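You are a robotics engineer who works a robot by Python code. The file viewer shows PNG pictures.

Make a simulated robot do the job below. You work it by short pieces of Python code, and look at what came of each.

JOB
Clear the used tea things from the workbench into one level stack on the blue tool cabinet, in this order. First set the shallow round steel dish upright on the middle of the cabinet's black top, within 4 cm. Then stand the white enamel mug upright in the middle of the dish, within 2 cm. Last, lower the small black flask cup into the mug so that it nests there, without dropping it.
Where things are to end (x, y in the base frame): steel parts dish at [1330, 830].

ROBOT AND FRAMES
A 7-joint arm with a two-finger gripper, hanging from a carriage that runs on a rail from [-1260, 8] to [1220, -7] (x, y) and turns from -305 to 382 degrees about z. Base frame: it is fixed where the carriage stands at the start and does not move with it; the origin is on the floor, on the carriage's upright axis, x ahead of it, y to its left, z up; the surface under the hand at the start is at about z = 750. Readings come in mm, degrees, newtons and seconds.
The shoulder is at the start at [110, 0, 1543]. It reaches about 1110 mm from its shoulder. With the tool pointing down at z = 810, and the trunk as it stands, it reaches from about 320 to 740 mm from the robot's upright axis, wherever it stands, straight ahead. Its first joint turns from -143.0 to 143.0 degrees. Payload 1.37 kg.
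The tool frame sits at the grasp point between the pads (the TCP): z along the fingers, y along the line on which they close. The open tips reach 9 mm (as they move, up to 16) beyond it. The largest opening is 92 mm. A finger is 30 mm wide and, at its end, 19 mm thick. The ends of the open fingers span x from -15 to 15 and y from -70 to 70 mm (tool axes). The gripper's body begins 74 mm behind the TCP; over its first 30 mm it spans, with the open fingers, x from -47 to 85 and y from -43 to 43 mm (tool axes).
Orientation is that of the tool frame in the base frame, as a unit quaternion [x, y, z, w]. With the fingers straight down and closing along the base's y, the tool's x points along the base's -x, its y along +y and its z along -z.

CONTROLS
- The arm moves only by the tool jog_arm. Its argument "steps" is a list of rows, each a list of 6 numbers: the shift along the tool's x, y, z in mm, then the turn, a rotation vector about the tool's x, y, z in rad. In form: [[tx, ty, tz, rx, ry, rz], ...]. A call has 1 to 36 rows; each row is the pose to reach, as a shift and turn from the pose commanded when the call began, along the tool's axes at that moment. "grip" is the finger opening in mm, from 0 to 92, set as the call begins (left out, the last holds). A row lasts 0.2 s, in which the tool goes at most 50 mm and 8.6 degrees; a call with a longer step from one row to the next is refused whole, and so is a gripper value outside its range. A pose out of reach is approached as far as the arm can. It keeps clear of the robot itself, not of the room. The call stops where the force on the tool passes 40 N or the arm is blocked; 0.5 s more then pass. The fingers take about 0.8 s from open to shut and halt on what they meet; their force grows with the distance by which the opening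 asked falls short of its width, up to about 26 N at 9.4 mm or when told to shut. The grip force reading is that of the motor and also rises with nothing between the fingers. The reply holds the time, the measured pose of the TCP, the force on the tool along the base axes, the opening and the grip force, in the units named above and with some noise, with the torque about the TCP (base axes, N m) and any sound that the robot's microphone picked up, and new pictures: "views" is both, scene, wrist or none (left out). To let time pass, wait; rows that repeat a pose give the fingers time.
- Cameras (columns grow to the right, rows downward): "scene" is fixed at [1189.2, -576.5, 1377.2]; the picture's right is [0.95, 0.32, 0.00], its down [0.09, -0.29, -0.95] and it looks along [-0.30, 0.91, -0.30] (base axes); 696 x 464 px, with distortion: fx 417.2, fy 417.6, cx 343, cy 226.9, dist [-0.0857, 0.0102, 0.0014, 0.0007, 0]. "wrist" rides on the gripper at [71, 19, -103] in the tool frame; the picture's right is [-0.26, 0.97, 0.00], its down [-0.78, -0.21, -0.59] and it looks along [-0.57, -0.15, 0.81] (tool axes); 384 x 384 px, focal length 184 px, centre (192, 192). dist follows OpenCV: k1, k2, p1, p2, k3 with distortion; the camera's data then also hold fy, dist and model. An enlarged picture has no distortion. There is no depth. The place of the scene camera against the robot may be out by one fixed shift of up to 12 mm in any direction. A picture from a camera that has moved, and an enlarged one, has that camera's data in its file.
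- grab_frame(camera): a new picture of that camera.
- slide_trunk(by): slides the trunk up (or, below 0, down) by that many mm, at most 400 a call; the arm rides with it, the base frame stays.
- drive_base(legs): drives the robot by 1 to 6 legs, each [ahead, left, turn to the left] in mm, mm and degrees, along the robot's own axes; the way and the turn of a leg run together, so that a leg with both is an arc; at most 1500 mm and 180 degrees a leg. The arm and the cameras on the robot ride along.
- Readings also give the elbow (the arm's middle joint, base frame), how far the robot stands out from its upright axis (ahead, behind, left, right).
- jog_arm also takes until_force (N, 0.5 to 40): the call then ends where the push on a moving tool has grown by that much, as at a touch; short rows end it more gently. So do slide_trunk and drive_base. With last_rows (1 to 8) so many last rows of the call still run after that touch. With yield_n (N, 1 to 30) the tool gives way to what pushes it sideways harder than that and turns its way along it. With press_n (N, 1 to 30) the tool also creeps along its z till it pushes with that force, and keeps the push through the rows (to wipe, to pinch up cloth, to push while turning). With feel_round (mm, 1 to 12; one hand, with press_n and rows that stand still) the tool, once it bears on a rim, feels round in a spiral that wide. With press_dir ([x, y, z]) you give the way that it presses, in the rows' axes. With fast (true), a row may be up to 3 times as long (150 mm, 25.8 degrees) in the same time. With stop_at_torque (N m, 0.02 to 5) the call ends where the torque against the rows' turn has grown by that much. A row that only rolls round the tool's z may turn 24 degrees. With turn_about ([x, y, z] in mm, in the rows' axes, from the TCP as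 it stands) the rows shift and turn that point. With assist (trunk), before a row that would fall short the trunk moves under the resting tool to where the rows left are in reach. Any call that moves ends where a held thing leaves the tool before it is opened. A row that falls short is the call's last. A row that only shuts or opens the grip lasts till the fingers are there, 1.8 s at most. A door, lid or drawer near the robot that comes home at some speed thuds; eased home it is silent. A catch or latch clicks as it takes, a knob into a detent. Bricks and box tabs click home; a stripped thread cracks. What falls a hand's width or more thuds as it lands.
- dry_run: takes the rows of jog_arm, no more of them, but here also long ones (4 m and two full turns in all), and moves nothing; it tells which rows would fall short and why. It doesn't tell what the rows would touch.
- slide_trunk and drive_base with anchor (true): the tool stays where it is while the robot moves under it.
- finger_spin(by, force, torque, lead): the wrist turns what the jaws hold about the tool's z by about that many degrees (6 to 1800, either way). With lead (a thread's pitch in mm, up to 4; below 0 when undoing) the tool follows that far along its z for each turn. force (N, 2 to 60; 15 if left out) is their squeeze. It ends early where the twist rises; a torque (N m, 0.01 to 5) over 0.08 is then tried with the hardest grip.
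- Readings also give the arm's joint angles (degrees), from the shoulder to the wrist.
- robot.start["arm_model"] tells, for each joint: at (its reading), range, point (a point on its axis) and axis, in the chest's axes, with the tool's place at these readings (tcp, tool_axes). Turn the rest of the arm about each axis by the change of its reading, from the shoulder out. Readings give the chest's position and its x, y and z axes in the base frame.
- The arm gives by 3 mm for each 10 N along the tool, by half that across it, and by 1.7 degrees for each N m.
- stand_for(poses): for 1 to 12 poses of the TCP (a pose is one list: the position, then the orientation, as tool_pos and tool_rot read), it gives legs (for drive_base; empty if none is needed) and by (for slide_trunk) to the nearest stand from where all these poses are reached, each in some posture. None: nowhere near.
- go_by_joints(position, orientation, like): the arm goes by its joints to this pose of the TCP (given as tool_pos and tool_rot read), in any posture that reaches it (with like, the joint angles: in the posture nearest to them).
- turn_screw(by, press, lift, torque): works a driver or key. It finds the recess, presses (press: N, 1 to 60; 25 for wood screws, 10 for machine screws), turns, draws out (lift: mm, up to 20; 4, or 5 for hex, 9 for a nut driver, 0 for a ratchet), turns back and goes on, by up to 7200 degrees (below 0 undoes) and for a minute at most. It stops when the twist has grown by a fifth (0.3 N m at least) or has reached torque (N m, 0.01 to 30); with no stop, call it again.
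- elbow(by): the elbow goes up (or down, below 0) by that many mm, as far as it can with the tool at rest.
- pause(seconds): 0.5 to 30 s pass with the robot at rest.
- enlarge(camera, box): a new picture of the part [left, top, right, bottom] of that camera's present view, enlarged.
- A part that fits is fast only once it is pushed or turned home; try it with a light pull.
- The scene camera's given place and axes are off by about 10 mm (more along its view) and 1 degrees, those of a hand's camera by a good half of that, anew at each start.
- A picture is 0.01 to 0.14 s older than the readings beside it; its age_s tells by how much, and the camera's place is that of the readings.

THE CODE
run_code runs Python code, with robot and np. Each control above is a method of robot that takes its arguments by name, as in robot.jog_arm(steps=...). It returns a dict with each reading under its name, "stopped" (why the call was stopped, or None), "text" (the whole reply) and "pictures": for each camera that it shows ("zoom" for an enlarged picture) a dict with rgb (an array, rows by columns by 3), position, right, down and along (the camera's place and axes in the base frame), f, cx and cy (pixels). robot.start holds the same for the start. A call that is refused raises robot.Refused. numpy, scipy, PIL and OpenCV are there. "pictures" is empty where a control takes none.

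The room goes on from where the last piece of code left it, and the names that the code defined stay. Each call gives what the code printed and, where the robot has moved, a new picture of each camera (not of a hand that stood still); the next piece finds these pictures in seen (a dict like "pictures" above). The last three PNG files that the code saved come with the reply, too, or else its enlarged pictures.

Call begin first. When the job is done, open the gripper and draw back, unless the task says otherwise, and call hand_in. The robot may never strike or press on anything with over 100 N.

Request:
begin()

```text
The code runs in /workdir/runs/start0.
clock: 0.0
tool_pos: [607.5, 517.4, 1139.3]
tool_rot: [-0.001, 1.0, 0.0, 0.0]
contact_force: [0.5, 0.7, -0.4]
moment: [-0.01, 0.01, -0.01]
opening: 92.0
grasp_force: 0.0
joint angles: [-38.9, 28.2, -5.1, 7.1, -1.0, -37.7, 48.6]
elbow: [459.8, 347.4, 1374.7]
trunk travel left (down, up): [-375.0, 206.0]
robot x, y, heading: [0.4, 2.4, 0.1]
stands out: [676.0, 140.0, 589.0, 109.0]
chest position: [0.4, 0.4, 1457.7]
chest axes: [[1.0, 0.0, 0.0], [0.0, 1.0, 0.0], [0.0, 0.0, 1.0]]
at 0 s; pictures: scene, wrist
```

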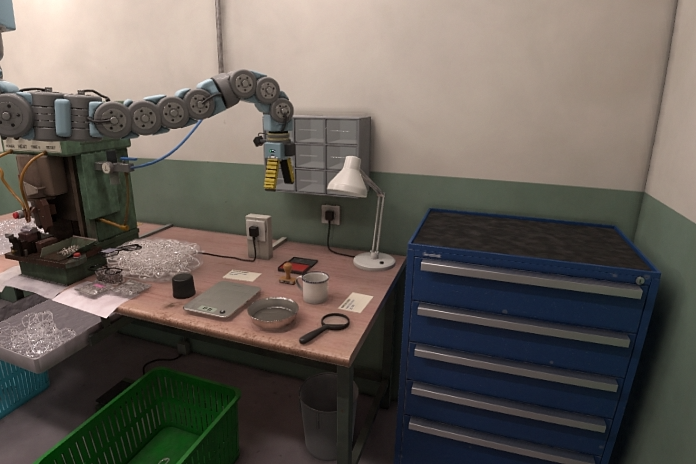

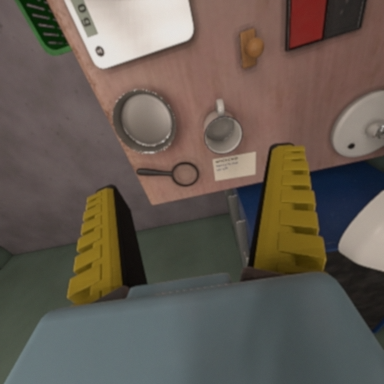

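```python
import cv2, json
from PIL import Image
s=robot.start
for k,v in s.items():
    if k!='pictures': print(k, v)
for c,p in s['pictures'].items():
    print(c,{k:v for k,v in p.items() if k!='rgb'})
z=robot.enlarge(camera='scene',box=[150,230,390,370])
print({k:v for k,v in z['pictures']['zoom'].items() if k!='rgb'})
z2=robot.enlarge(camera='scene',box=[390,180,690,380])
z3=robot.enlarge(camera='wrist',box=[90,60,270,220])
```

```text
stopped None
text clock: 0.0
tool_pos: [607.5, 517.4, 1139.3]
tool_rot: [-0.001, 1.0, 0.0, 0.0]
contact_force: [0.5, 0.7, -0.4]
moment: [-0.01, 0.01, -0.01]
opening: 92.0
grasp_force: 0.0
joint angles: [-38.9, 28.2, -5.1, 7.1, -1.0, -37.7, 48.6]
elbow: [459.8, 347.4, 1374.7]
trunk travel left (down, up): [-375.0, 206.0]
robot x, y, heading: [0.4, 2.4, 0.1]
stands out: [676.0, 140.0, 589.0, 109.0]
chest position: [0.4, 0.4, 1457.7]
chest axes: [[1.0, 0.0, 0.0], [0.0, 1.0, 0.0], [0.0, 0.0, 1.0]]
clock 0.0
tool_pos [607.5, 517.4, 1139.3]
tool_rot [-0.001, 1.0, 0.0, 0.0]
contact_force [0.5, 0.7, -0.4]
moment [-0.01, 0.01, -0.01]
opening 92.0
grasp_force 0.0
joint angles [-38.9, 28.2, -5.1, 7.1, -1.0, -37.7, 48.6]
elbow [459.8, 347.4, 1374.7]
trunk travel left (down, up) [-375.0, 206.0]
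robot x, y, heading [0.4, 2.4, 0.1]
stands out [676.0, 140.0, 589.0, 109.0]
chest position [0.4, 0.4, 1457.7]
chest axes [[1.0, 0.0, 0.0], [0.0, 1.0, 0.0], [0.0, 0.0, 1.0]]
arm_model {'at': [-38.88, 28.22, -5.07, 7.1, -1.01, -37.73, 48.57], 'range': [[-141.0, 141.0], [-24.0, 37.0], [-36.0, 36.0], [-17.0, 37.0], [-164.0, 164.0], [-39.0, 39.0], [-172.0, 172.0]], 'point': [[110.0, 0.0, 85.0], [179.3, 55.9, -97.7], [281.0, 145.7, -110.4], [457.8, 348.3, -84.9], [499.3, 395.3, -58.1], [607.6, 518.0, -105.2], [607.6, 518.0, -165.2]], 'axis': [[0.0, 0.0, -1.0], [1.8832, -2.3353, 0.0], [-0.1446, -0.1166, -1.9914], [3.0173, -2.6252, -0.0654], [0.6083, 0.6893, 0.3934], [2.2495, -1.9849, -0.0002], [-0.0002, -0.0001, -1.0]], 'slides': [False, False, False, False, False, False, False], 'tcp': [607.6, 518.0, -318.2], 'tool_axes': [[-1.0, -0.0001, 0.0002], [-0.0001, 1.0, -0.0001], [-0.0002, -0.0001, -1.0]]}
scene {'position': array([1189.2, -576.5, 1377.2]), 'right': array([0.9489, 0.3157, 0.    ]), 'down': array([ 0.0949, -0.2853, -0.9537]), 'along': array([-0.301 ,  0.905 , -0.3007]), 'f': 417.2, 'cx': 343.0, 'cy': 226.9, 'fy': 417.6, 'dist': array([-0.0857,  0.0102,  0.0014,  0.0007,  0.    ]), 'model': 'radial', 'age_s': 0.091}
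wrist {'position': array([ 534.5,  538.2, 1243.3]), 'right': array([2.619e-01, 9.651e-01, 1.000e-04]), 'down': array([ 0.7801, -0.2118,  0.5888]), 'along': array([ 0.5683, -0.1541, -0.8083]), 'f': 183.9, 'cx': 192.0, 'cy': 192.0, 'age_s': 0.027}
{'position': array([1189.2, -576.5, 1377.2]), 'right': array([0.9489, 0.3157, 0.    ]), 'down': array([ 0.0949, -0.2853, -0.9537]), 'along': array([-0.301 ,  0.905 , -0.3007]), 'f': 1179.6, 'cx': 561.9, 'cy': 17.9, 'age_s': 0.091}
at 0 s; pictures: 002_zoom.png, 003_zoom.png, 004_zoom.png
```

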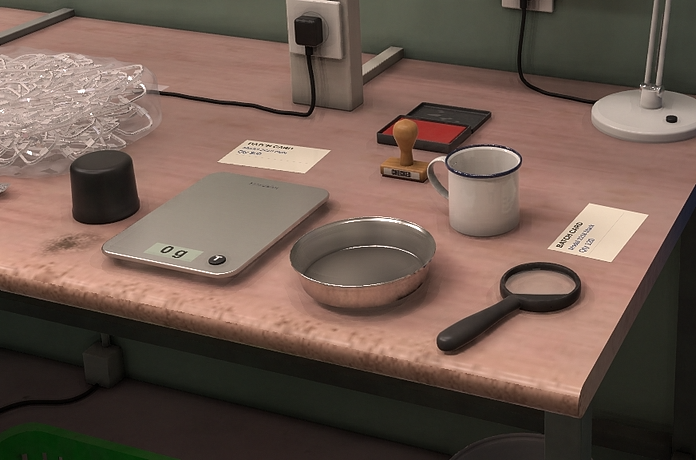

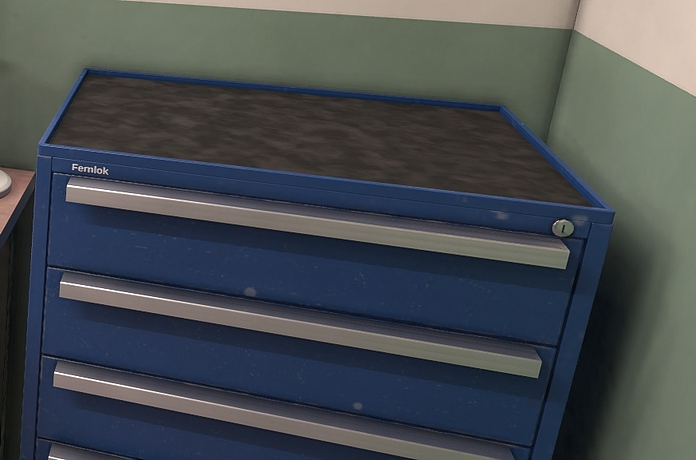

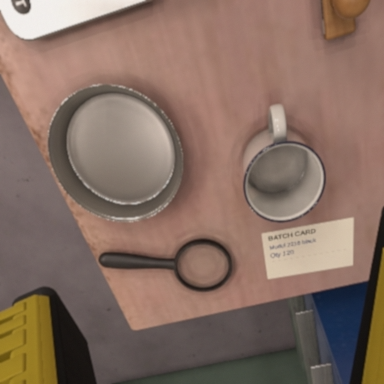

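```python
from scipy.spatial.transform import Rotation as Rot
np.set_printoptions(precision=1,suppress=True)
def ray(p,u,v):
    if 'dist' in p and p['dist'] is not None:
        K=np.array([[p['f'],0,p['cx']],[0,p.get('fy',p['f']),p['cy']],[0,0,1]])
        x,y=cv2.undistortPoints(np.array([[[u,v]]],float),K,np.array(p['dist']))[0,0]
    else:
        x=(u-p['cx'])/p['f'];y=(v-p['cy'])/p['f']
    d=np.array(p['right'])*x+np.array(p['down'])*y+np.array(p['along'])
    return np.array(p['position'],float),d/np.linalg.norm(d)
def onz(p,u,v,z):
    o,d=ray(p,u,v); return o+d*(z-o[2])/d[2]
def tri(*rs):
    A=np.zeros((3,3));b=np.zeros(3)
    for o,d in rs:
        M=np.eye(3)-np.outer(d,d);A+=M;b+=M@o
    x=np.linalg.solve(A,b)
    return x,[round(float(np.linalg.norm(np.cross(x-o,d))),1) for o,d in rs]
def proj(p,X):
    X=np.atleast_2d(X)-np.array(p['position'])
    c=np.stack([X@p['right'],X@p['down'],X@p['along']],1)
    if 'dist' in p:
        K=np.array([[p['f'],0,p['cx']],[0,p.get('fy',p['f']),p['cy']],[0,0,1]])
        return cv2.projectPoints(c,np.zeros(3),np.zeros(3),K,np.array(p['dist']))[0][:,0]
    return np.stack([c[:,0]/c[:,2]*p['f']+p['cx'],c[:,1]/c[:,2]*p['f']+p['cy']],1)
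S1=z['pictures']['zoom'];S2=z2['pictures']['zoom'];W1=z3['pictures']['zoom'];S0=s['pictures']['scene'];W0=s['pictures']['wrist']
print('dish',tri(ray(S1,363,249),ray(W1,116,152)))
print('mug',tri(ray(S1,484,161),ray(W1,285,181)))
print('lens',tri(ray(S1,540,282),ray(W1,204,264)))
print('corner',tri(ray(S1,583,392),ray(W1,133,329)))
print('card',tri(ray(S1,648,214),ray(W1,353,268)),tri(ray(S1,548,249),ray(W1,262,234)))
print('cup',onz(S1,105,208,750))
for zz in [850,900,950,1000]:
    print(zz,[onz(S2,u,v,zz) for u,v in [(39,145),(85,69),(505,106),(614,211)]])
```

```text
dish (array([634.6, 398.2, 776.6]), [11.2, 11.2])
mug (array([704.1, 576.1, 808. ]), [7.3, 7.3])
lens (array([818.9, 445.1, 743.8]), [6.8, 6.8])
corner (array([914.3, 291.4, 734.4]), [6.5, 6.5])
card (array([885.6, 656.4, 733. ]), [1.6, 1.6]) (array([797.9, 536.4, 732. ]), [5.0, 5.0])
cup [287.5 440.4 750. ]
850 [array([959. , 886.5, 850. ]), array([ 970. , 1429.6,  850. ]), array([1796.8, 1405.3,  850. ]), array([1793.9,  869.3,  850. ])]
900 [array([980.9, 747.8, 900. ]), array([ 990.8, 1239.3,  900. ]), array([1739.2, 1217.3,  900. ]), array([1736.5,  732.2,  900. ])]
950 [array([1002.7,  609. ,  950. ]), array([1011.6, 1049. ,  950. ]), array([1681.5, 1029.4,  950. ]), array([1679.2,  595. ,  950. ])]
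1000 [array([1024.5,  470.3, 1000. ]), array([1032.4,  858.8, 1000. ]), array([1623.9,  841.4, 1000. ]), array([1621.8,  457.9, 1000. ])]
at 0 s; pictures: none, as the robot has not moved
```

```python
for n,uv in dict(press_r=(138,238),press_f=(103,256),tray=(97,268),tray2=(68,287),lamp=(374,262),outlet=(259,258),wall=(290,243),springs=(195,262)).items(): print(n,onz(S0,*uv,750))
print('lamp shade',tri(ray(S0,347,190),ray(W0,375,240)))
print('lamp base',tri(ray(S0,374,260),ray(W0,366,125)))
last=s
def R_of(r): return Rot.from_quat(r['tool_rot'])
def st(r):
    print({k:r[k] for k in ['clock','tool_pos','tool_rot','contact_force','moment','opening','grasp_force','joint angles','elbow','robot x, y, heading','trunk travel left (down, up)','stopped'] if k in r})
def rows_to(pos,R,cur=None,step=40,ang=7.0,hold=0):
    cur=cur or last
    p0=np.array(cur['tool_pos']);R0=R_of(cur)
    d=R0.inv().apply(np.array(pos,float)-p0); rv=(R0.inv()*R).as_rotvec()
    n=int(max(1,np.ceil(np.linalg.norm(d)/step),np.ceil(np.degrees(np.linalg.norm(rv))/ang)))
    rows=[list(np.r_[d,rv]*(i+1)/n) for i in range(n)]
    return [[float(x) for x in r] for r in rows+[rows[-1]]*hold]
def move(pos,R=None,step=40,ang=7.0,hold=0,quiet=False,**kw):
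    global last
    R=R_of(last) if R is None else R
    rows=rows_to(pos,R,step=step,ang=ang,hold=hold)
    assert len(rows)<=36,len(rows)
    last=robot.jog_arm(steps=rows,**kw)
    if not quiet or last['stopped']: st(last)
    return last
def dry(pos,R,cur=None):
    r=robot.dry_run(steps=rows_to(pos,R,cur)); print(r['text']); return r
def down(yaw=0,tilt=0):
    # yaw: turn about base z from the start orientation; tilt: about tool y
    return Rot.from_euler('z',yaw,degrees=True)*Rot.from_quat([0,1,0,0])*Rot.from_euler('y',tilt,degrees=True)
z=robot.enlarge(camera='scene',box=[150,255,225,310])
S3=z['pictures']['zoom']
z=robot.enlarge(camera='scene',box=[235,255,345,340])
S4=z['pictures']['zoom']
r=dry([600,400,1000],down(0))
r=dry([350,380,1000],down(0))
```

```text
press_r [-301.   843.6  750. ]
press_f [-268.9  609.7  750. ]
tray [-184.1  503.5  750. ]
tray2 [-140.1  337.2  750. ]
lamp [822.9 912.8 750. ]
outlet [370.1 806.  750. ]
wall [ 412.2 1010.2  750. ]
springs [147.8 684.8 750. ]
lamp shade (array([ 776.5,  713.8, 1083.6]), [5.7, 5.7])
lamp base (array([806.1, 961.8, 732.8]), [6.3, 6.3])
every row is in reach
would fall short: row 4, 5, 6, 7, 8, 9 (row 4: joint 3, 6 at its end (1 is at the shoulder); short by 30.0 mm and 0.0 degrees; another posture of the arm reaches the last pose; with assist the robot looks for a place from which the rows are in reach)
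at 0 s; pictures: scene, wrist, 005_zoom.png, 006_zoom.png
```

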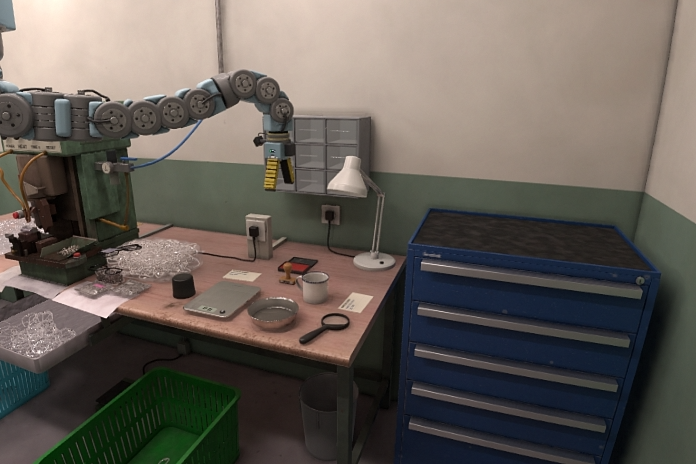

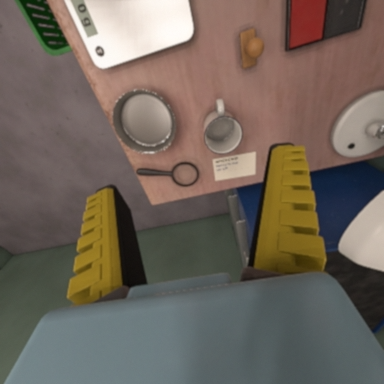

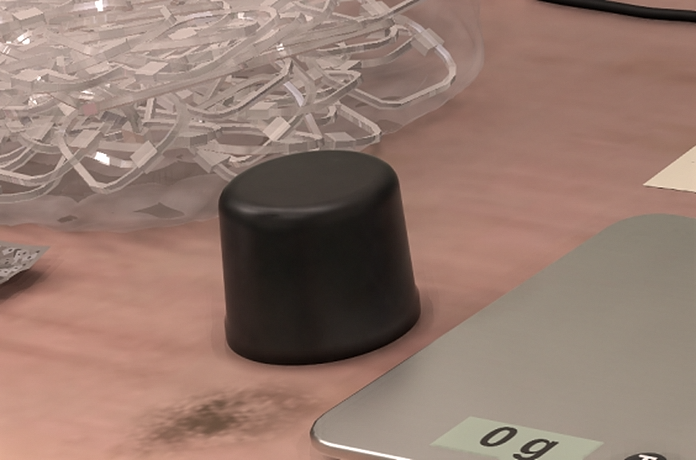

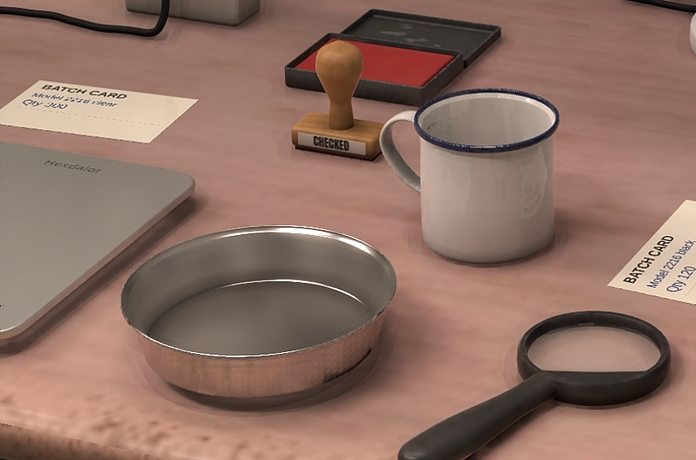

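```python
import time
views=[]
def snap(name,box=None,cam='wrist'):
    r=robot.enlarge(camera=cam,box=box) if box is not None else robot.grab_frame(camera=cam)
    p=r['pictures']['zoom' if box is not None else cam]
    p=dict(p);p['name']=name;p['tool_pos']=np.array(last['tool_pos']);p['tool_rot']=last['tool_rot']
    views.append(p);return p
def mosaic(name,n=2,box=(0,0,384,300),cam='wrist'):
    # stitch n x n enlargements into one picture with one camera model
    l,t,r_,b=box; w=(r_-l)/n
    ny=int(np.ceil((b-t)/w))
    tiles=[];p0=None
    for j in range(ny):
        row=[]
        for i in range(n):
            q=robot.enlarge(camera=cam,box=[l+i*w,t+j*w,l+(i+1)*w,t+(j+1)*w])['pictures']['zoom']
            if p0 is None:p0=dict(q)
            row.append(q['rgb'])
        tiles.append(np.hstack(row))
    p0['rgb']=np.vstack(tiles);p0['name']=name;p0['tool_pos']=np.array(last['tool_pos']);p0['tool_rot']=last['tool_rot']
    views.append(p0);Image.fromarray(p0['rgb']).save(name+'.png');return p0
t0=time.time()
M0=mosaic('m0',3,(0,0,384,256))
print(time.time()-t0,{k:v for k,v in M0.items() if k!='rgb'})
move([600,420,980],down(0),hold=2)
M1=mosaic('m1',3,(0,0,384,256))
```

```text
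4.837371826171875 {'position': array([ 534.5,  538.2, 1243.3]), 'right': array([0.3, 1. , 0. ]), 'down': array([ 0.8, -0.2,  0.6]), 'along': array([ 0.6, -0.2, -0.8]), 'f': 551.6, 'cx': 576.0, 'cy': 576.0, 'age_s': 0.027, 'name': 'm0', 'tool_pos': array([ 607.5,  517.4, 1139.3]), 'tool_rot': [-0.001, 1.0, 0.0, 0.0]}
{'clock': 1.7, 'tool_pos': [600.9, 422.2, 978.5], 'tool_rot': [-0.001, 1.0, 0.0, 0.0], 'contact_force': [0.0, 0.2, 0.3], 'moment': [-0.01, -0.01, -0.02], 'opening': 91.6, 'grasp_force': 0.0, 'joint angles': [3.0, 23.5, -28.9, 3.3, -16.5, -30.8, 52.5], 'elbow': [465.6, 243.0, 1278.9], 'robot x, y, heading': [0.4, 2.4, 0.1], 'trunk travel left (down, up)': [-375.0, 206.0], 'stopped': None}
at 2 s; pictures: scene, wrist, m0.png, m1.png
```

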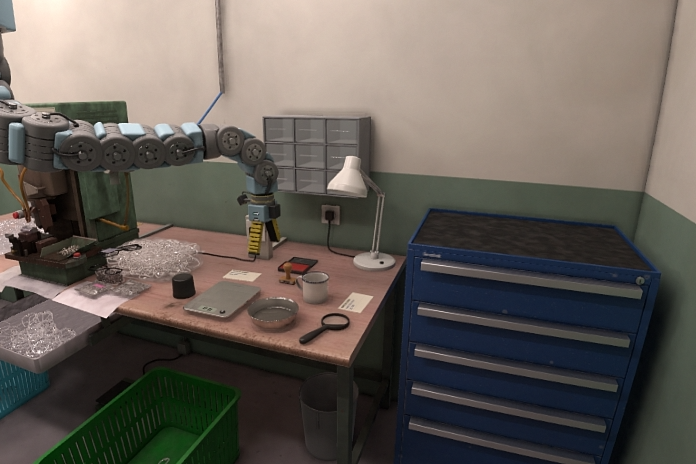

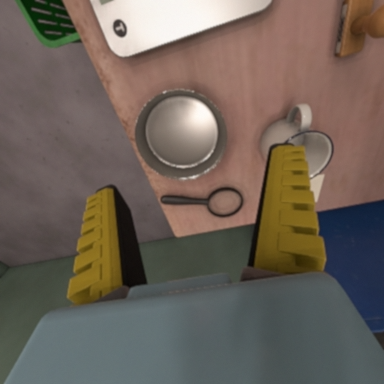

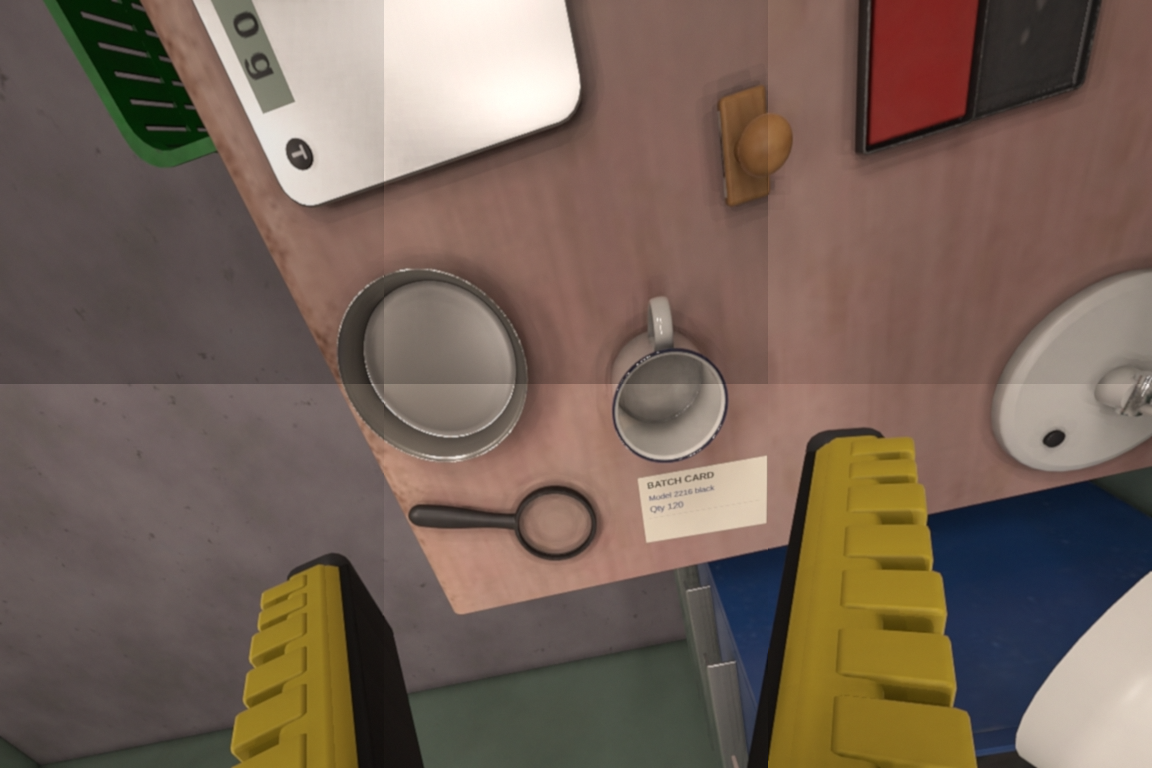

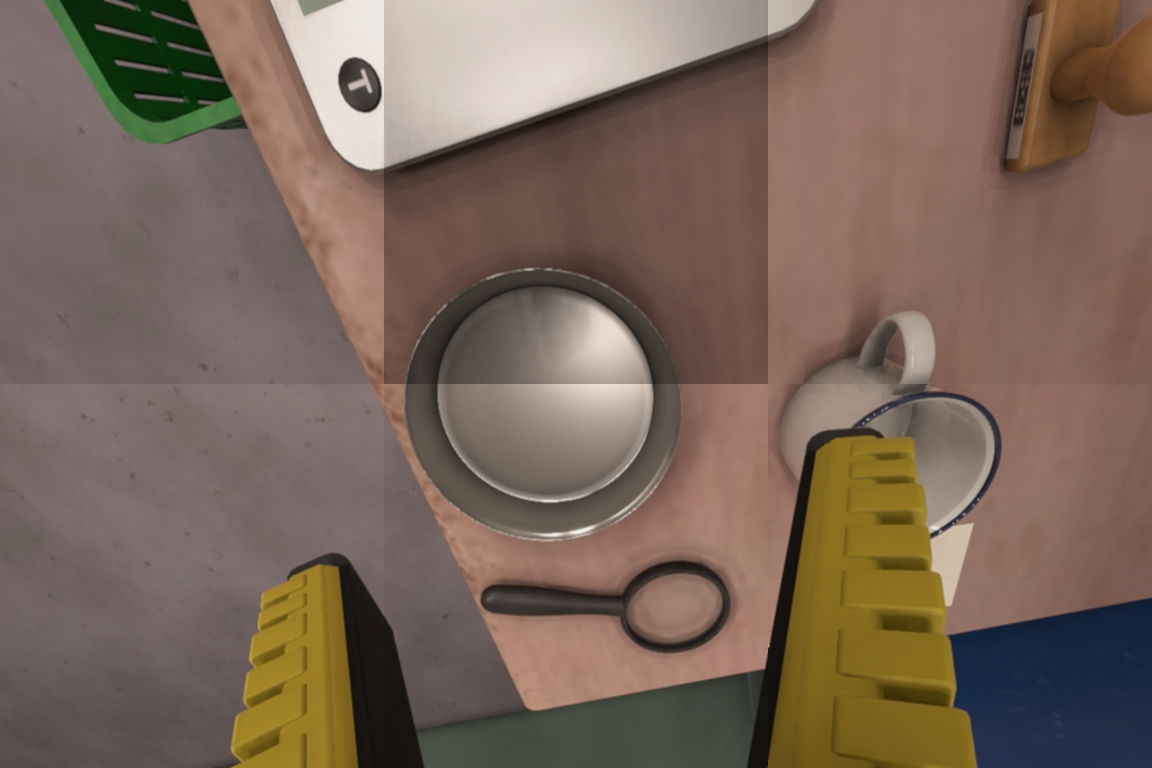

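```python
dry([640,450,1000],down(90))
move([640,450,1000],down(90),hold=2)
M2=mosaic('m2',3,(0,0,384,256))
dry([540,480,1020],down(170))
```

```text
every row is in reach
{'clock': 4.8, 'tool_pos': [640.3, 449.3, 1001.2], 'tool_rot': [-0.706, 0.708, 0.001, -0.001], 'contact_force': [0.3, 0.4, -0.5], 'moment': [-0.03, -0.02, -0.01], 'opening': 91.6, 'grasp_force': 0.0, 'joint angles': [-16.0, 28.1, -16.3, 0.1, -2.9, -28.6, -41.1], 'elbow': [496.9, 282.7, 1321.4], 'robot x, y, heading': [0.4, 2.4, 0.1], 'trunk travel left (down, up)': [-375.0, 206.0], 'stopped': None}
every row is in reach
at 5 s; pictures: scene, wrist, m2.png
```

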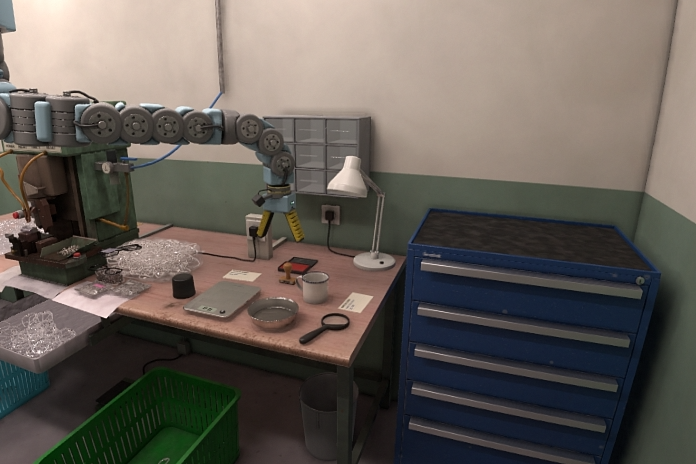

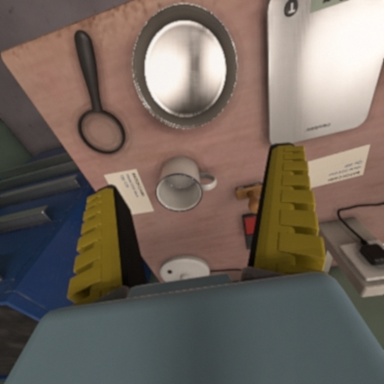

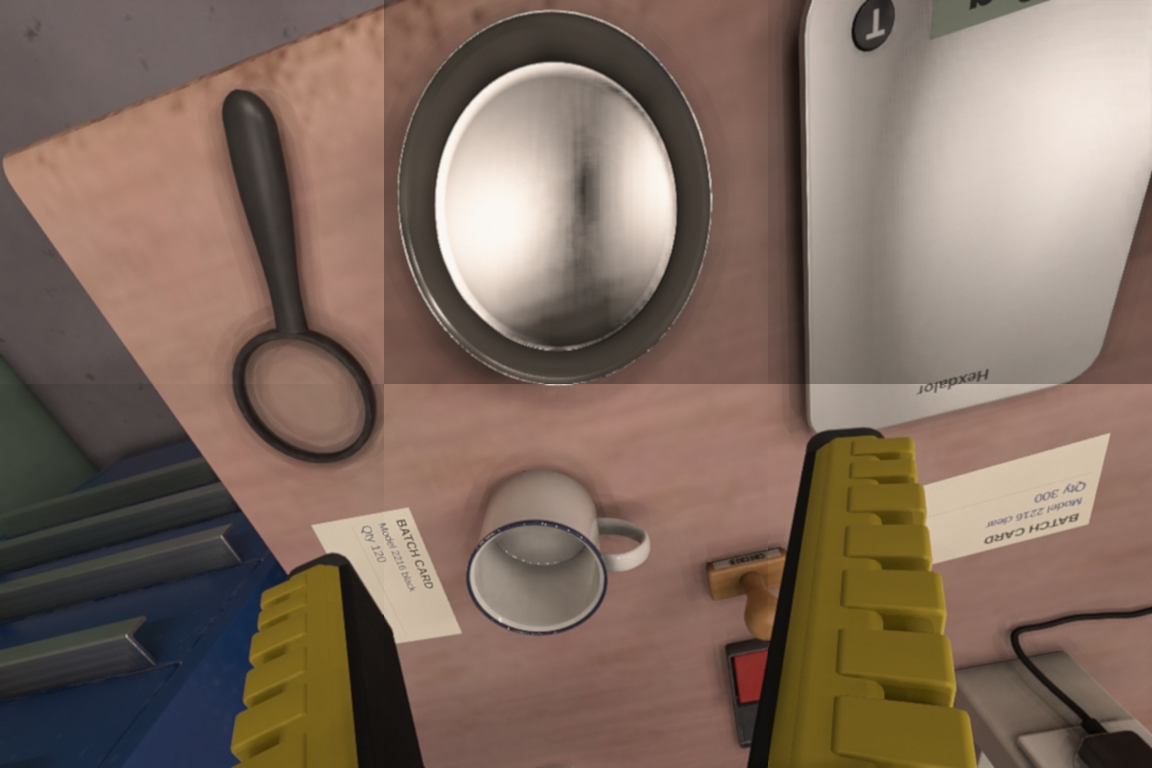

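```python
SF2=snap('sf2',[240,170,330,250],'scene')
move([540,480,1020],down(170),hold=2)
M3=mosaic('m3',3,(0,0,384,256))
```

```text
{'clock': 7.6, 'tool_pos': [538.1, 479.5, 1019.9], 'tool_rot': [0.996, -0.087, 0.001, 0.003], 'contact_force': [-0.1, -0.7, -0.4], 'moment': [-0.01, 0.0, 0.02], 'opening': 91.6, 'grasp_force': 0.0, 'joint angles': [-1.1, 30.0, -31.7, -1.9, -0.1, -27.6, -105.3], 'elbow': [447.5, 288.0, 1350.7], 'robot x, y, heading': [0.4, 2.4, 0.1], 'trunk travel left (down, up)': [-375.0, 206.0], 'stopped': None}
at 8 s; pictures: scene, wrist, m3.png
```

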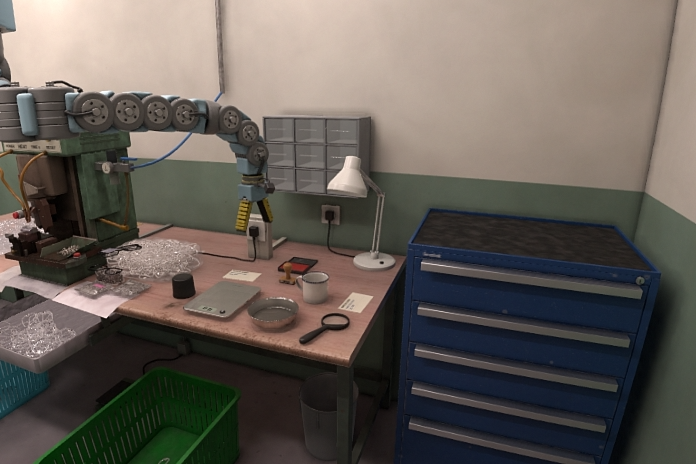

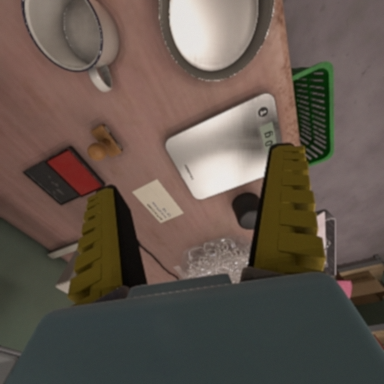

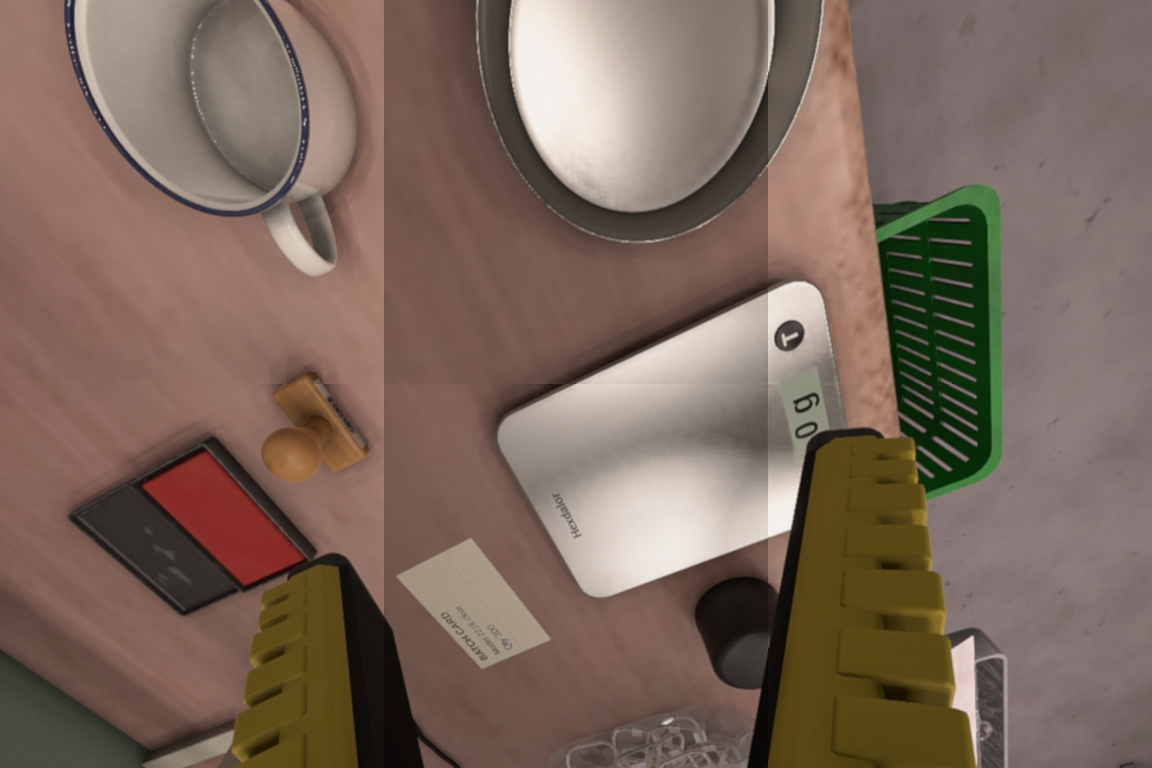

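```python
from scipy.optimize import least_squares
for p in (S0,S1,S2,S3,S4,SF2): p['cam']='scene'
def corr(p,c):
    q=dict(p)
    A=np.stack([p['right'],p['down'],p['along']],1)
    U,_,Vt=np.linalg.svd(A);A=U@Vt
    k=c[6:12] if p.get('cam')=='scene' else c[0:6]
    A2=A@Rot.from_rotvec(np.radians(k[3:6])).as_matrix()
    q['position']=np.array(p['position'])+A@k[:3]
    q['right'],q['down'],q['along']=A2.T
    return q
obs={'T':[(M0,299.5,154),(M1,359.5,85),(M2,873,24),(M3,789.5,335.5),(S1,217,260)],
'lens':[(M0,556,522),(M1,676,606.5),(M2,304,395)],
'c1TL':[(M0,638,478),(M2,408,507),(S1,548,249),(S4,608,286)],
'c1TR':[(M0,766.5,456.5),(M2,461,633),(M1,973,523),(S1,589,203),(S4,687,200)],
'c1BR':[(M0,766.5,522),(M1,951,605),(S1,648,214)],
'c1BL':[(M0,646,542),(M2,312,525),(S1,611,262)],
'c2TL':[(M3,482,668),(M2,1090,522),(S4,39,81)],
'c2BL':[(M3,550,639),(M2,1110,433),(S1,218,162),(S3,643,186)],
'c2TR':[(M3,397,576),(S4,198,99),(S1,330,150)],
'c2BR':[(M3,471,538),(S4,150,143),(S1,305,173)],
'red1':[(M0,869,147),(M3,203,449)],
'red2':[(M0,967,117),(M3,142,484)],
'knob':[(M0,766,143),(M3,291,454),(S4,339,63)]}
def BA(obs):
    names=list(obs)
    X0=np.array([tri(*[ray(p,u,v) for p,u,v in obs[n]])[0] for n in names])
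    pri=np.array([5,5,5,.6,.6,.6,12,12,15,1,1,1])
    def res(x):
        c=x[:12];X=x[12:].reshape(-1,3);out=[c/pri]
        for n,Xi in zip(names,X):
            for p,u,v in obs[n]:
                out.append((proj(corr(p,c),Xi)[0]-[u,v])/1.5)
        return np.concatenate(out)
    r=least_squares(res,np.r_[np.zeros(12),X0.ravel()],loss='soft_l1')
    c=r.x[:12];X=r.x[12:].reshape(-1,3)
    print('cal',np.round(c,2).tolist())
    for n,Xi in zip(names,X): print(n,Xi,[np.round(proj(corr(p,c),Xi)[0]-[u,v],1).tolist() for p,u,v in obs[n]])
    return c,dict(zip(names,X))
CAL,PTS=BA(obs)
```

```text
cal [-0.13, 0.45, 1.23, -0.12, 0.58, -0.21, 0.87, -9.27, 8.66, 0.28, -0.86, -0.64]
T [479.  362.  770.8] [[0.1, -0.0], [0.7, 0.3], [-0.0, -1.6], [-0.9, 0.8], [0.2, -0.3]]
lens [815.6 447.5 748.3] [[1.2, 1.4], [-2.4, 0.1], [0.8, 0.2]]
c1TL [785.2 538.4 750.8] [[0.2, 0.1], [0.2, -0.5], [0.0, -0.1], [0.2, -0.1]]
c1TR [793.4 661.7 751.1] [[0.4, -0.8], [0.0, -1.7], [0.4, 1.0], [0.6, 0.2], [-0.3, -0.2]]
c1BR [867.4 656.6 751.5] [[-0.6, -0.1], [0.5, 0.2], [-0.0, 0.4]]
c1BL [859.8 533.3 751.8] [[0.8, -0.1], [-0.2, -0.7], [-0.1, -0.4]]
c2TL [298.5 683.3 751.2] [[0.6, 0.6], [-0.7, 0.2], [-0.2, -0.1]]
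c2BL [304.3 609.4 750.9] [[0.0, 0.4], [0.1, -0.3], [-0.5, 0.3], [0.5, -0.0]]
c2TR [422.9 691.4 752.6] [[-0.0, -0.0], [-0.3, 0.1], [0.5, -0.1]]
c2BR [428.9 617.5 751.9] [[-0.5, -0.4], [-0.6, -0.1], [-0.0, 0.1]]
red1 [573.5 738.1 766.2] [[0.1, 0.1], [0.1, 0.1]]
red2 [572.7 802.7 761.1] [[-1.0, -1.8], [-1.6, -0.7]]
knob [552.2 657.3 811.5] [[0.1, 1.0], [0.2, 1.9], [0.1, 0.5]]
at 8 s; pictures: none, as the robot has not moved
```

```python
def C(p): return corr(p,CAL)
TH=np.linspace(0,2*np.pi,721)
def circ(x,y,z,r): return np.stack([x+r*np.cos(TH),y+r*np.sin(TH),z+0*TH],1)
def sdist(P,q):
    return cv2.pointPolygonTest(P.astype(np.float32).reshape(-1,1,2),(float(q[0]),float(q[1])),True)
def segd(P,q):
    a=P[:-1];b=P[1:];t=np.clip(((q-a)*(b-a)).sum(1)/(((b-a)**2).sum(1)+1e-12),0,1)
    d=np.linalg.norm(a+(b-a)*t[:,None]-q,axis=1).min()
    return d*(1 if sdist(P,q)<0 else -1)
def fitc(data,x0,fixz=None,fixr=None):
    def res(x):
        out=[]
        for p,pts in data:
            P=proj(C(p),circ(*x))
            out+=[segd(P,np.array(q,float)) for q in pts]
        if fixz is not None: out.append((x[2]-fixz)*20)
        if fixr is not None: out.append((x[3]-fixr)*20)
        return np.array(out)
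    r=least_squares(res,np.array(x0,float),diff_step=None,loss='soft_l1')
    print(r.x,'res',np.round(r.fun,1));return r.x
dish=fitc([(M0,[(338,352),(410,268),(527,375),(455,461)]),(M1,[(405,400),(540,268),(682,405),(555,541)]),(M2,[(398,195),(552,10),(712,195),(556,385)]),(M3,[(477,20),(637,242),(822,10)]),(S4,[(122,300),(397,282),(280,226),(240,356)])],[630,400,790,70])
dishb=fitc([(M0,[(364,350),(425,280),(515,368),(452,437)]),(M1,[(438,395),(543,286),(653,395),(550,502)]),(M2,[(436,205),(553,62),(677,205),(557,351)]),(M3,[(510,50),(637,212),(773,20)]),(S4,[(265,280)])],[630,400,755,60])
mug=fitc([(M0,[(612,402),(665,348),(728,398),(670,462)]),(M2,[(467,580),(538,520),(607,573),(540,634)]),(M3,[(66,10),(235,216),(309,120)]),(M1,[(1001,447),(935,392)]),(S4,[(414,122),(559,115),(490,88),(485,153)])],[700,576,830,42])
cupb=fitc([(S3,[(226,338),(240,354),(300,365),(370,355),(410,334),(420,312)]),(M3,[(695,615),(710,590),(745,577)])],[290,440,752,35],fixz=752)
def overlay(p,curves,name,scale=1):
    im=np.ascontiguousarray(cv2.resize(p['rgb'],None,fx=scale,fy=scale,interpolation=cv2.INTER_CUBIC))
    for c in curves:
        P=(proj(C(p),c)+0.5)*scale-0.5
        for q in P[::6] if len(P)>100 else P: 
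            if np.all(np.abs(q)<1e4): cv2.circle(im,(int(round(q[0])),int(round(q[1]))),1,(0,255,0),-1)
    Image.fromarray(im).save(name+'.png')
overlay(S4,[circ(*dish),circ(*dishb),circ(*mug),circ(mug[0],mug[1],751,mug[3]-4)],'o1',2)
overlay(S3,[circ(*cupb),circ(cupb[0],cupb[1],810,31)],'o2',2)
```

```text
[632.9 398.2 793.   74.2] res [-0.6  0.7 -0.1  0.4 -0.4  0.4 -0.1  0.9 -0.6 -0.   1.4  0.5 -2.1 -0.7
  1.  -1.7  1.6 -1.  -0.5]
[632.7 398.2 764.4  62.3] res [ 0.1  0.4 -0.2  1.8 -0.1  0.3 -0.4  1.1 -0.4 -0.5  0.6  2.1 -1.  -0.5
  0.1 -0.6]
[694.3 572.3 828.9  44. ] res [ 0.1  0.5  0.2  0.2 -1.3 -0.7  0.4  1.1 -0.3 -1.2  1.2  0.2 -0.3 -0.7
  0.3  2.5  2.4]
[265.  446.4 752.   37.1] res [ 1.  -2.1 -0.9  2.4  2.8 -0.2 -0.5 -1.1 -0.2  0. ]
at 8 s; pictures: o1.png, o2.png
```

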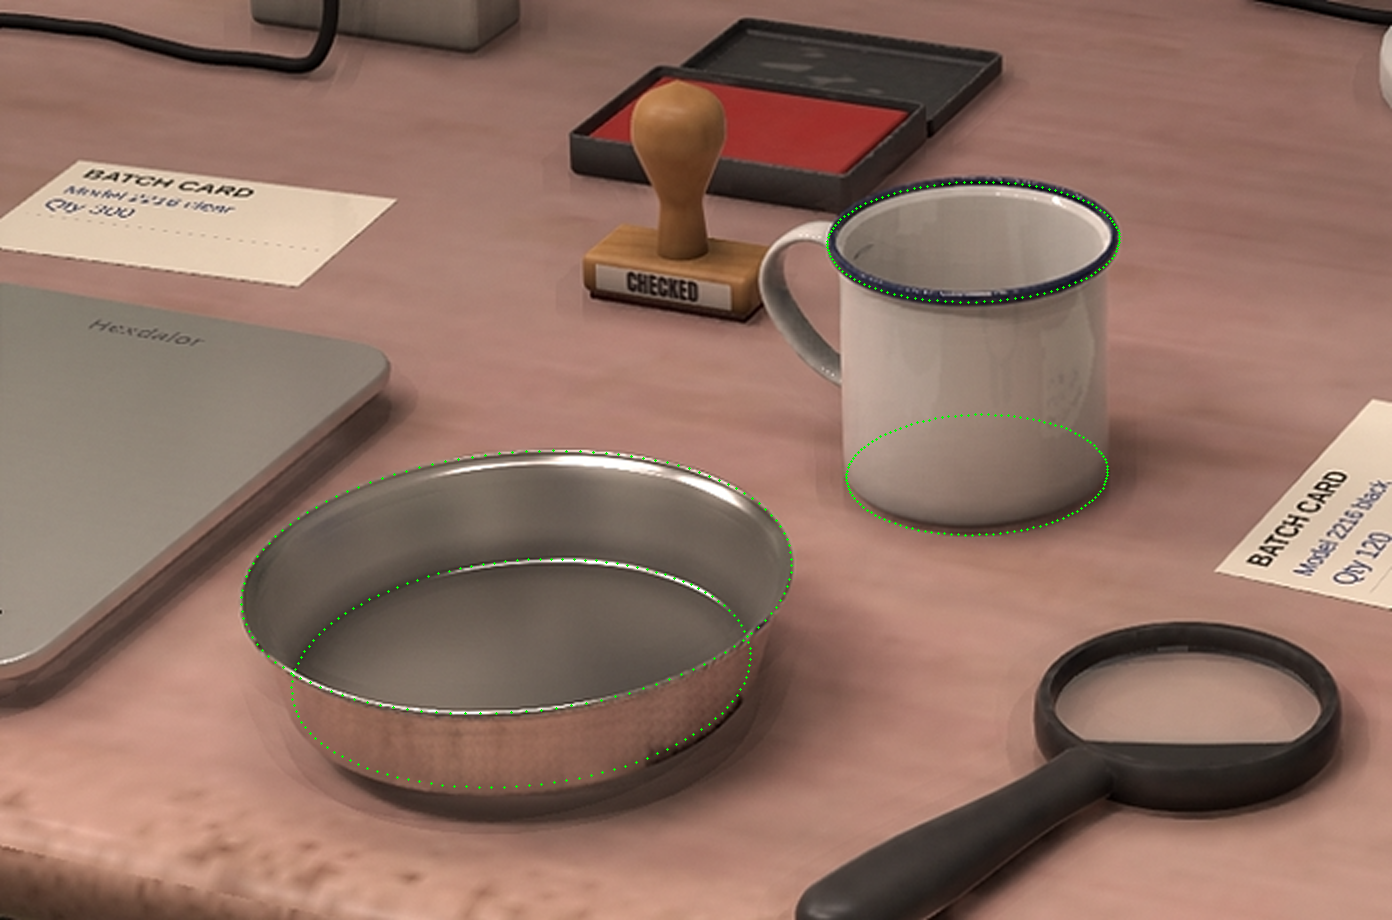

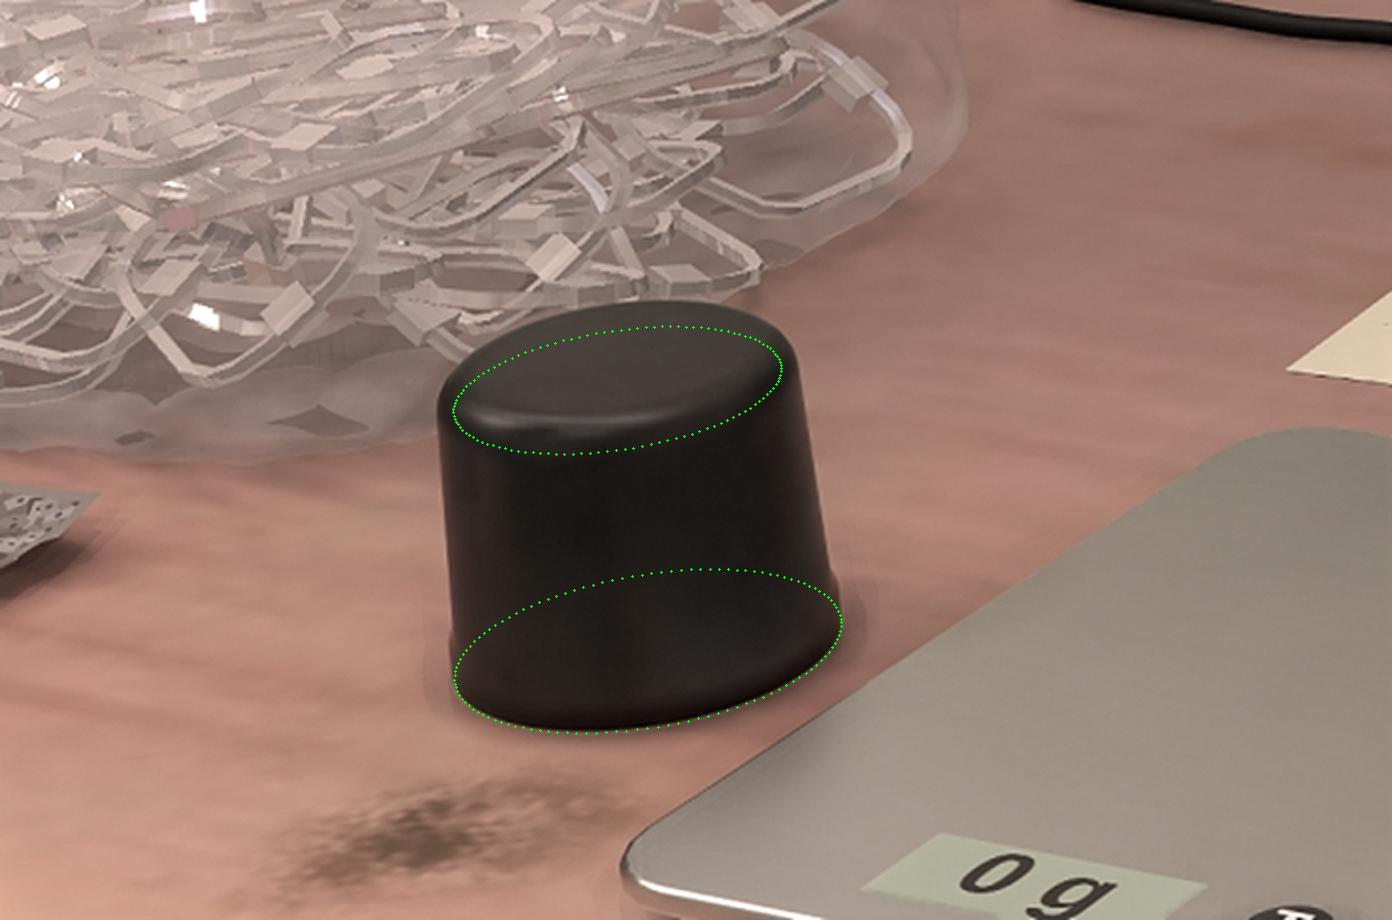

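```python
move([620,400,960],down(105),hold=2)
def grip(w,n=1,**kw):
    global last
    last=robot.jog_arm(steps=[[0,0,0,0,0,0]]*n,grip=w,**kw);return last
def toolpts(P,r=None):
    r=r or last
    return np.array(r['tool_pos'])+R_of(r).apply(np.array(P,float))
ims=[]
uv=proj(C(S0),np.array(last['tool_pos']))[0];print(uv)
for w in (92,66,30,0):
    grip(w,5);print(last['opening'],last['grasp_force'],last['tool_pos'])
    p=snap('f%d'%w,[int(uv[0]-45),int(uv[1]-42),int(uv[0]+45),int(uv[1]+18)],'scene');p['cam']='scene'
    im=p['rgb'].copy()
    for yy in range(-70,71,10):
        for zz in (-40,-20,0,10,20):
            q=proj(C(p),toolpts([[15,yy,zz]]))[0]
            cv2.circle(im,(int(round(q[0])),int(round(q[1]))),2,(255,0,0) if (yy==0 or zz==0) else (0,255,0),-1)
    ims.append(im)
Image.fromarray(np.vstack([np.hstack(ims[:2]),np.hstack(ims[2:])])).save('fing.png')
for zz in [930,940,950,960]:
    print(zz,[onz(C(S2),u,v,zz) for u,v in [(39,145),(85,69),(505,106),(614,211)]])
```

```text
{'clock': 10.2, 'tool_pos': [621.6, 397.8, 961.1], 'tool_rot': [0.793, -0.609, -0.001, -0.004], 'contact_force': [0.2, 0.6, 0.4], 'moment': [0.0, -0.02, -0.01], 'opening': 91.6, 'grasp_force': 0.0, 'joint angles': [-1.3, 30.0, -25.1, -5.5, 0.2, -22.5, -53.5], 'elbow': [497.2, 243.3, 1333.4], 'robot x, y, heading': [0.4, 2.4, 0.1], 'trunk travel left (down, up)': [-375.0, 206.0], 'stopped': None}
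[266.7 254.5]
91.6 0.1 [621.3, 397.8, 960.9]
66.6 1.9 [621.3, 397.8, 960.9]
30.0 3.1 [621.3, 397.8, 960.9]
0.0 17.1 [621.3, 397.8, 960.9]
930 [array([964.5, 712.7, 930. ]), array([ 964.1, 1199.9,  930. ]), array([1695.7, 1202.9,  930. ]), array([1698.,  719.,  930.])]
940 [array([969.4, 684.5, 940. ]), array([ 969., 1161.,  940.]), array([1684.5, 1163.9,  940. ]), array([1686.7,  690.7,  940. ])]
950 [array([974.3, 656.3, 950. ]), array([ 973.9, 1122. ,  950. ]), array([1673.2, 1124.9,  950. ]), array([1675.5,  662.3,  950. ])]
960 [array([979.2, 628.1, 960. ]), array([ 978.8, 1083.1,  960. ]), array([1662. , 1085.9,  960. ]), array([1664.2,  634. ,  960. ])]
at 16 s; pictures: scene, wrist, fing.png
```

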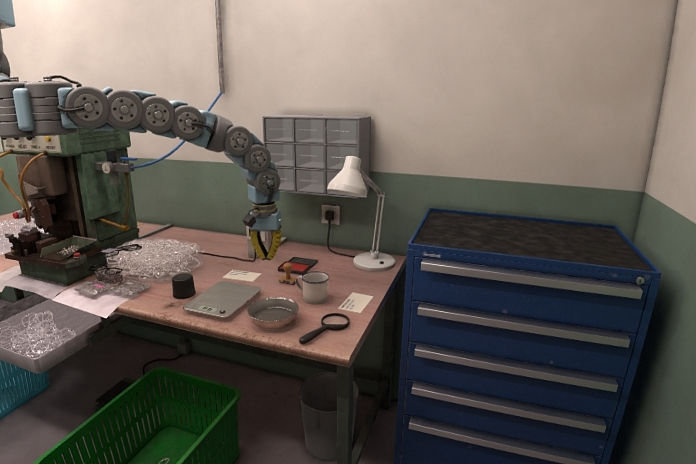

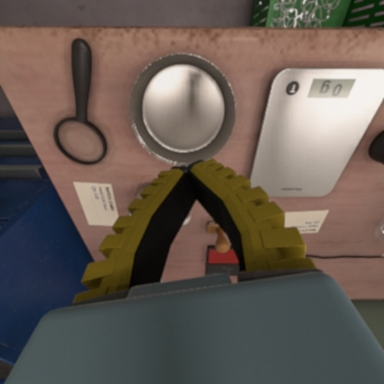

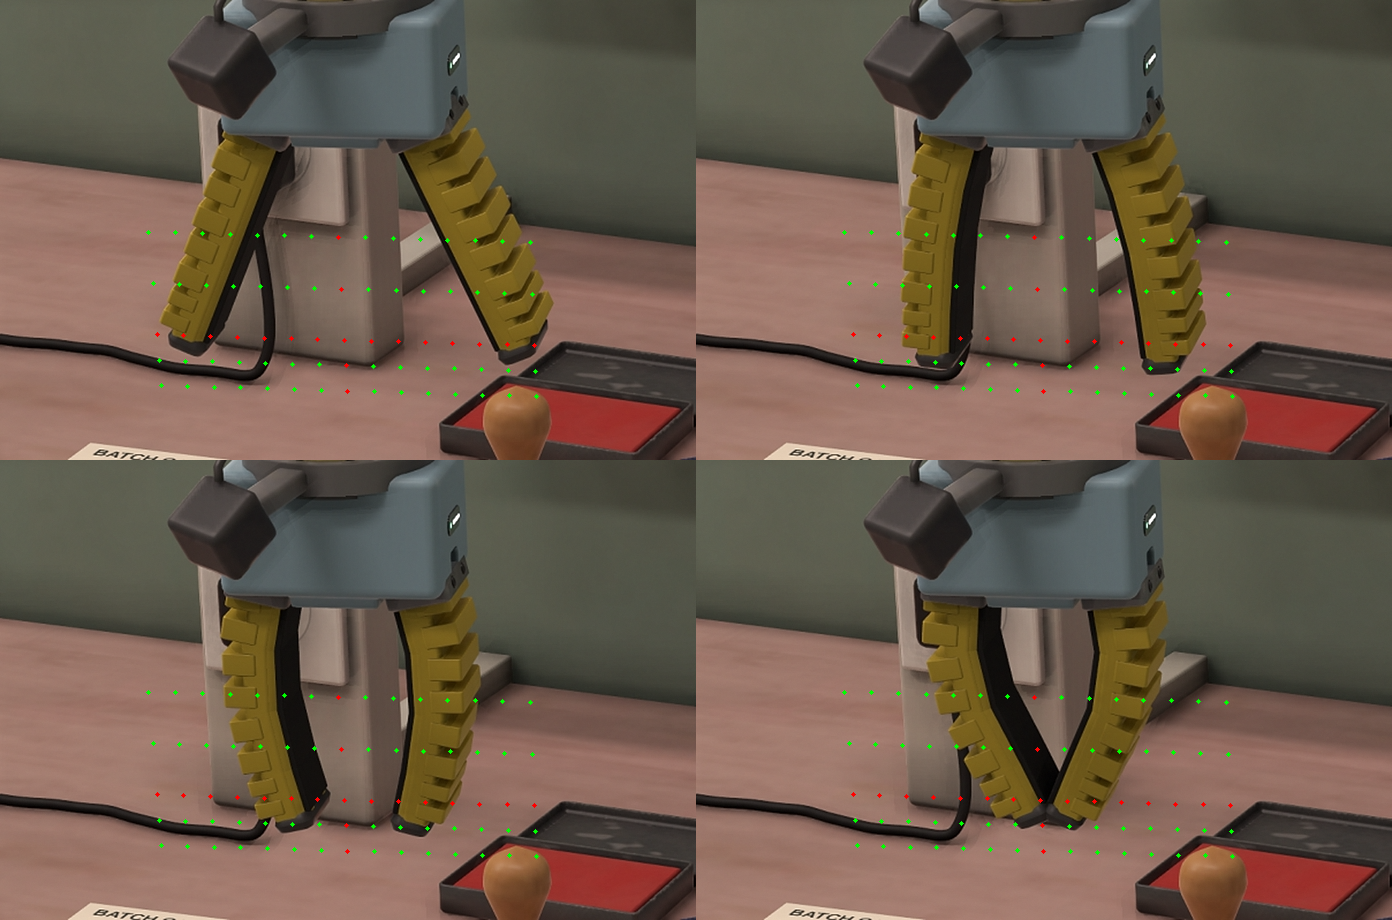

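```python
grip(92,2)
for pose in ([[400,430,900],170],[[350,430,900],170],[[680,560,930],90],[[640,560,930],0]):
    print(pose);dry(pose[0],down(pose[1]))
    r=robot.stand_for(poses=[list(pose[0])+list(down(pose[1]).as_quat())]);print(r['text'])
```

```text
[[400, 430, 900], 170]
every row is in reach
legs: []
by: 0.0
[[350, 430, 900], 170]
every row is in reach
legs: []
by: 0.0
[[680, 560, 930], 90]
would fall short: row 2, 3, 4, 5 (row 2: the arm can't take that pose from this posture; short by 9.0 mm and 1.0 degrees; no clear posture reaches the last pose from here; it does with the tool turned by [21.0, -21.0, 0.0] degrees about the base axes; with assist the robot looks for a place from which the rows are in reach)
legs: [[150.0, -0.9, 0.0]]
by: -300.0
[[640, 560, 930], 0]
would fall short: row 8, 9, 10, 11, 12, 13, 14, 15, 16 (row 8: the arm can't take that pose from this posture; short by 12.0 mm and 7.0 degrees; no clear posture reaches the last pose from here; it does with the tool turned by [21.0, -21.0, 0.0] degrees about the base axes; with assist the robot looks for a place from which the rows are in reach)
legs: [[150.0, -0.9, 0.0]]
by: -200.0
at 17 s; pictures: scene, wrist
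```

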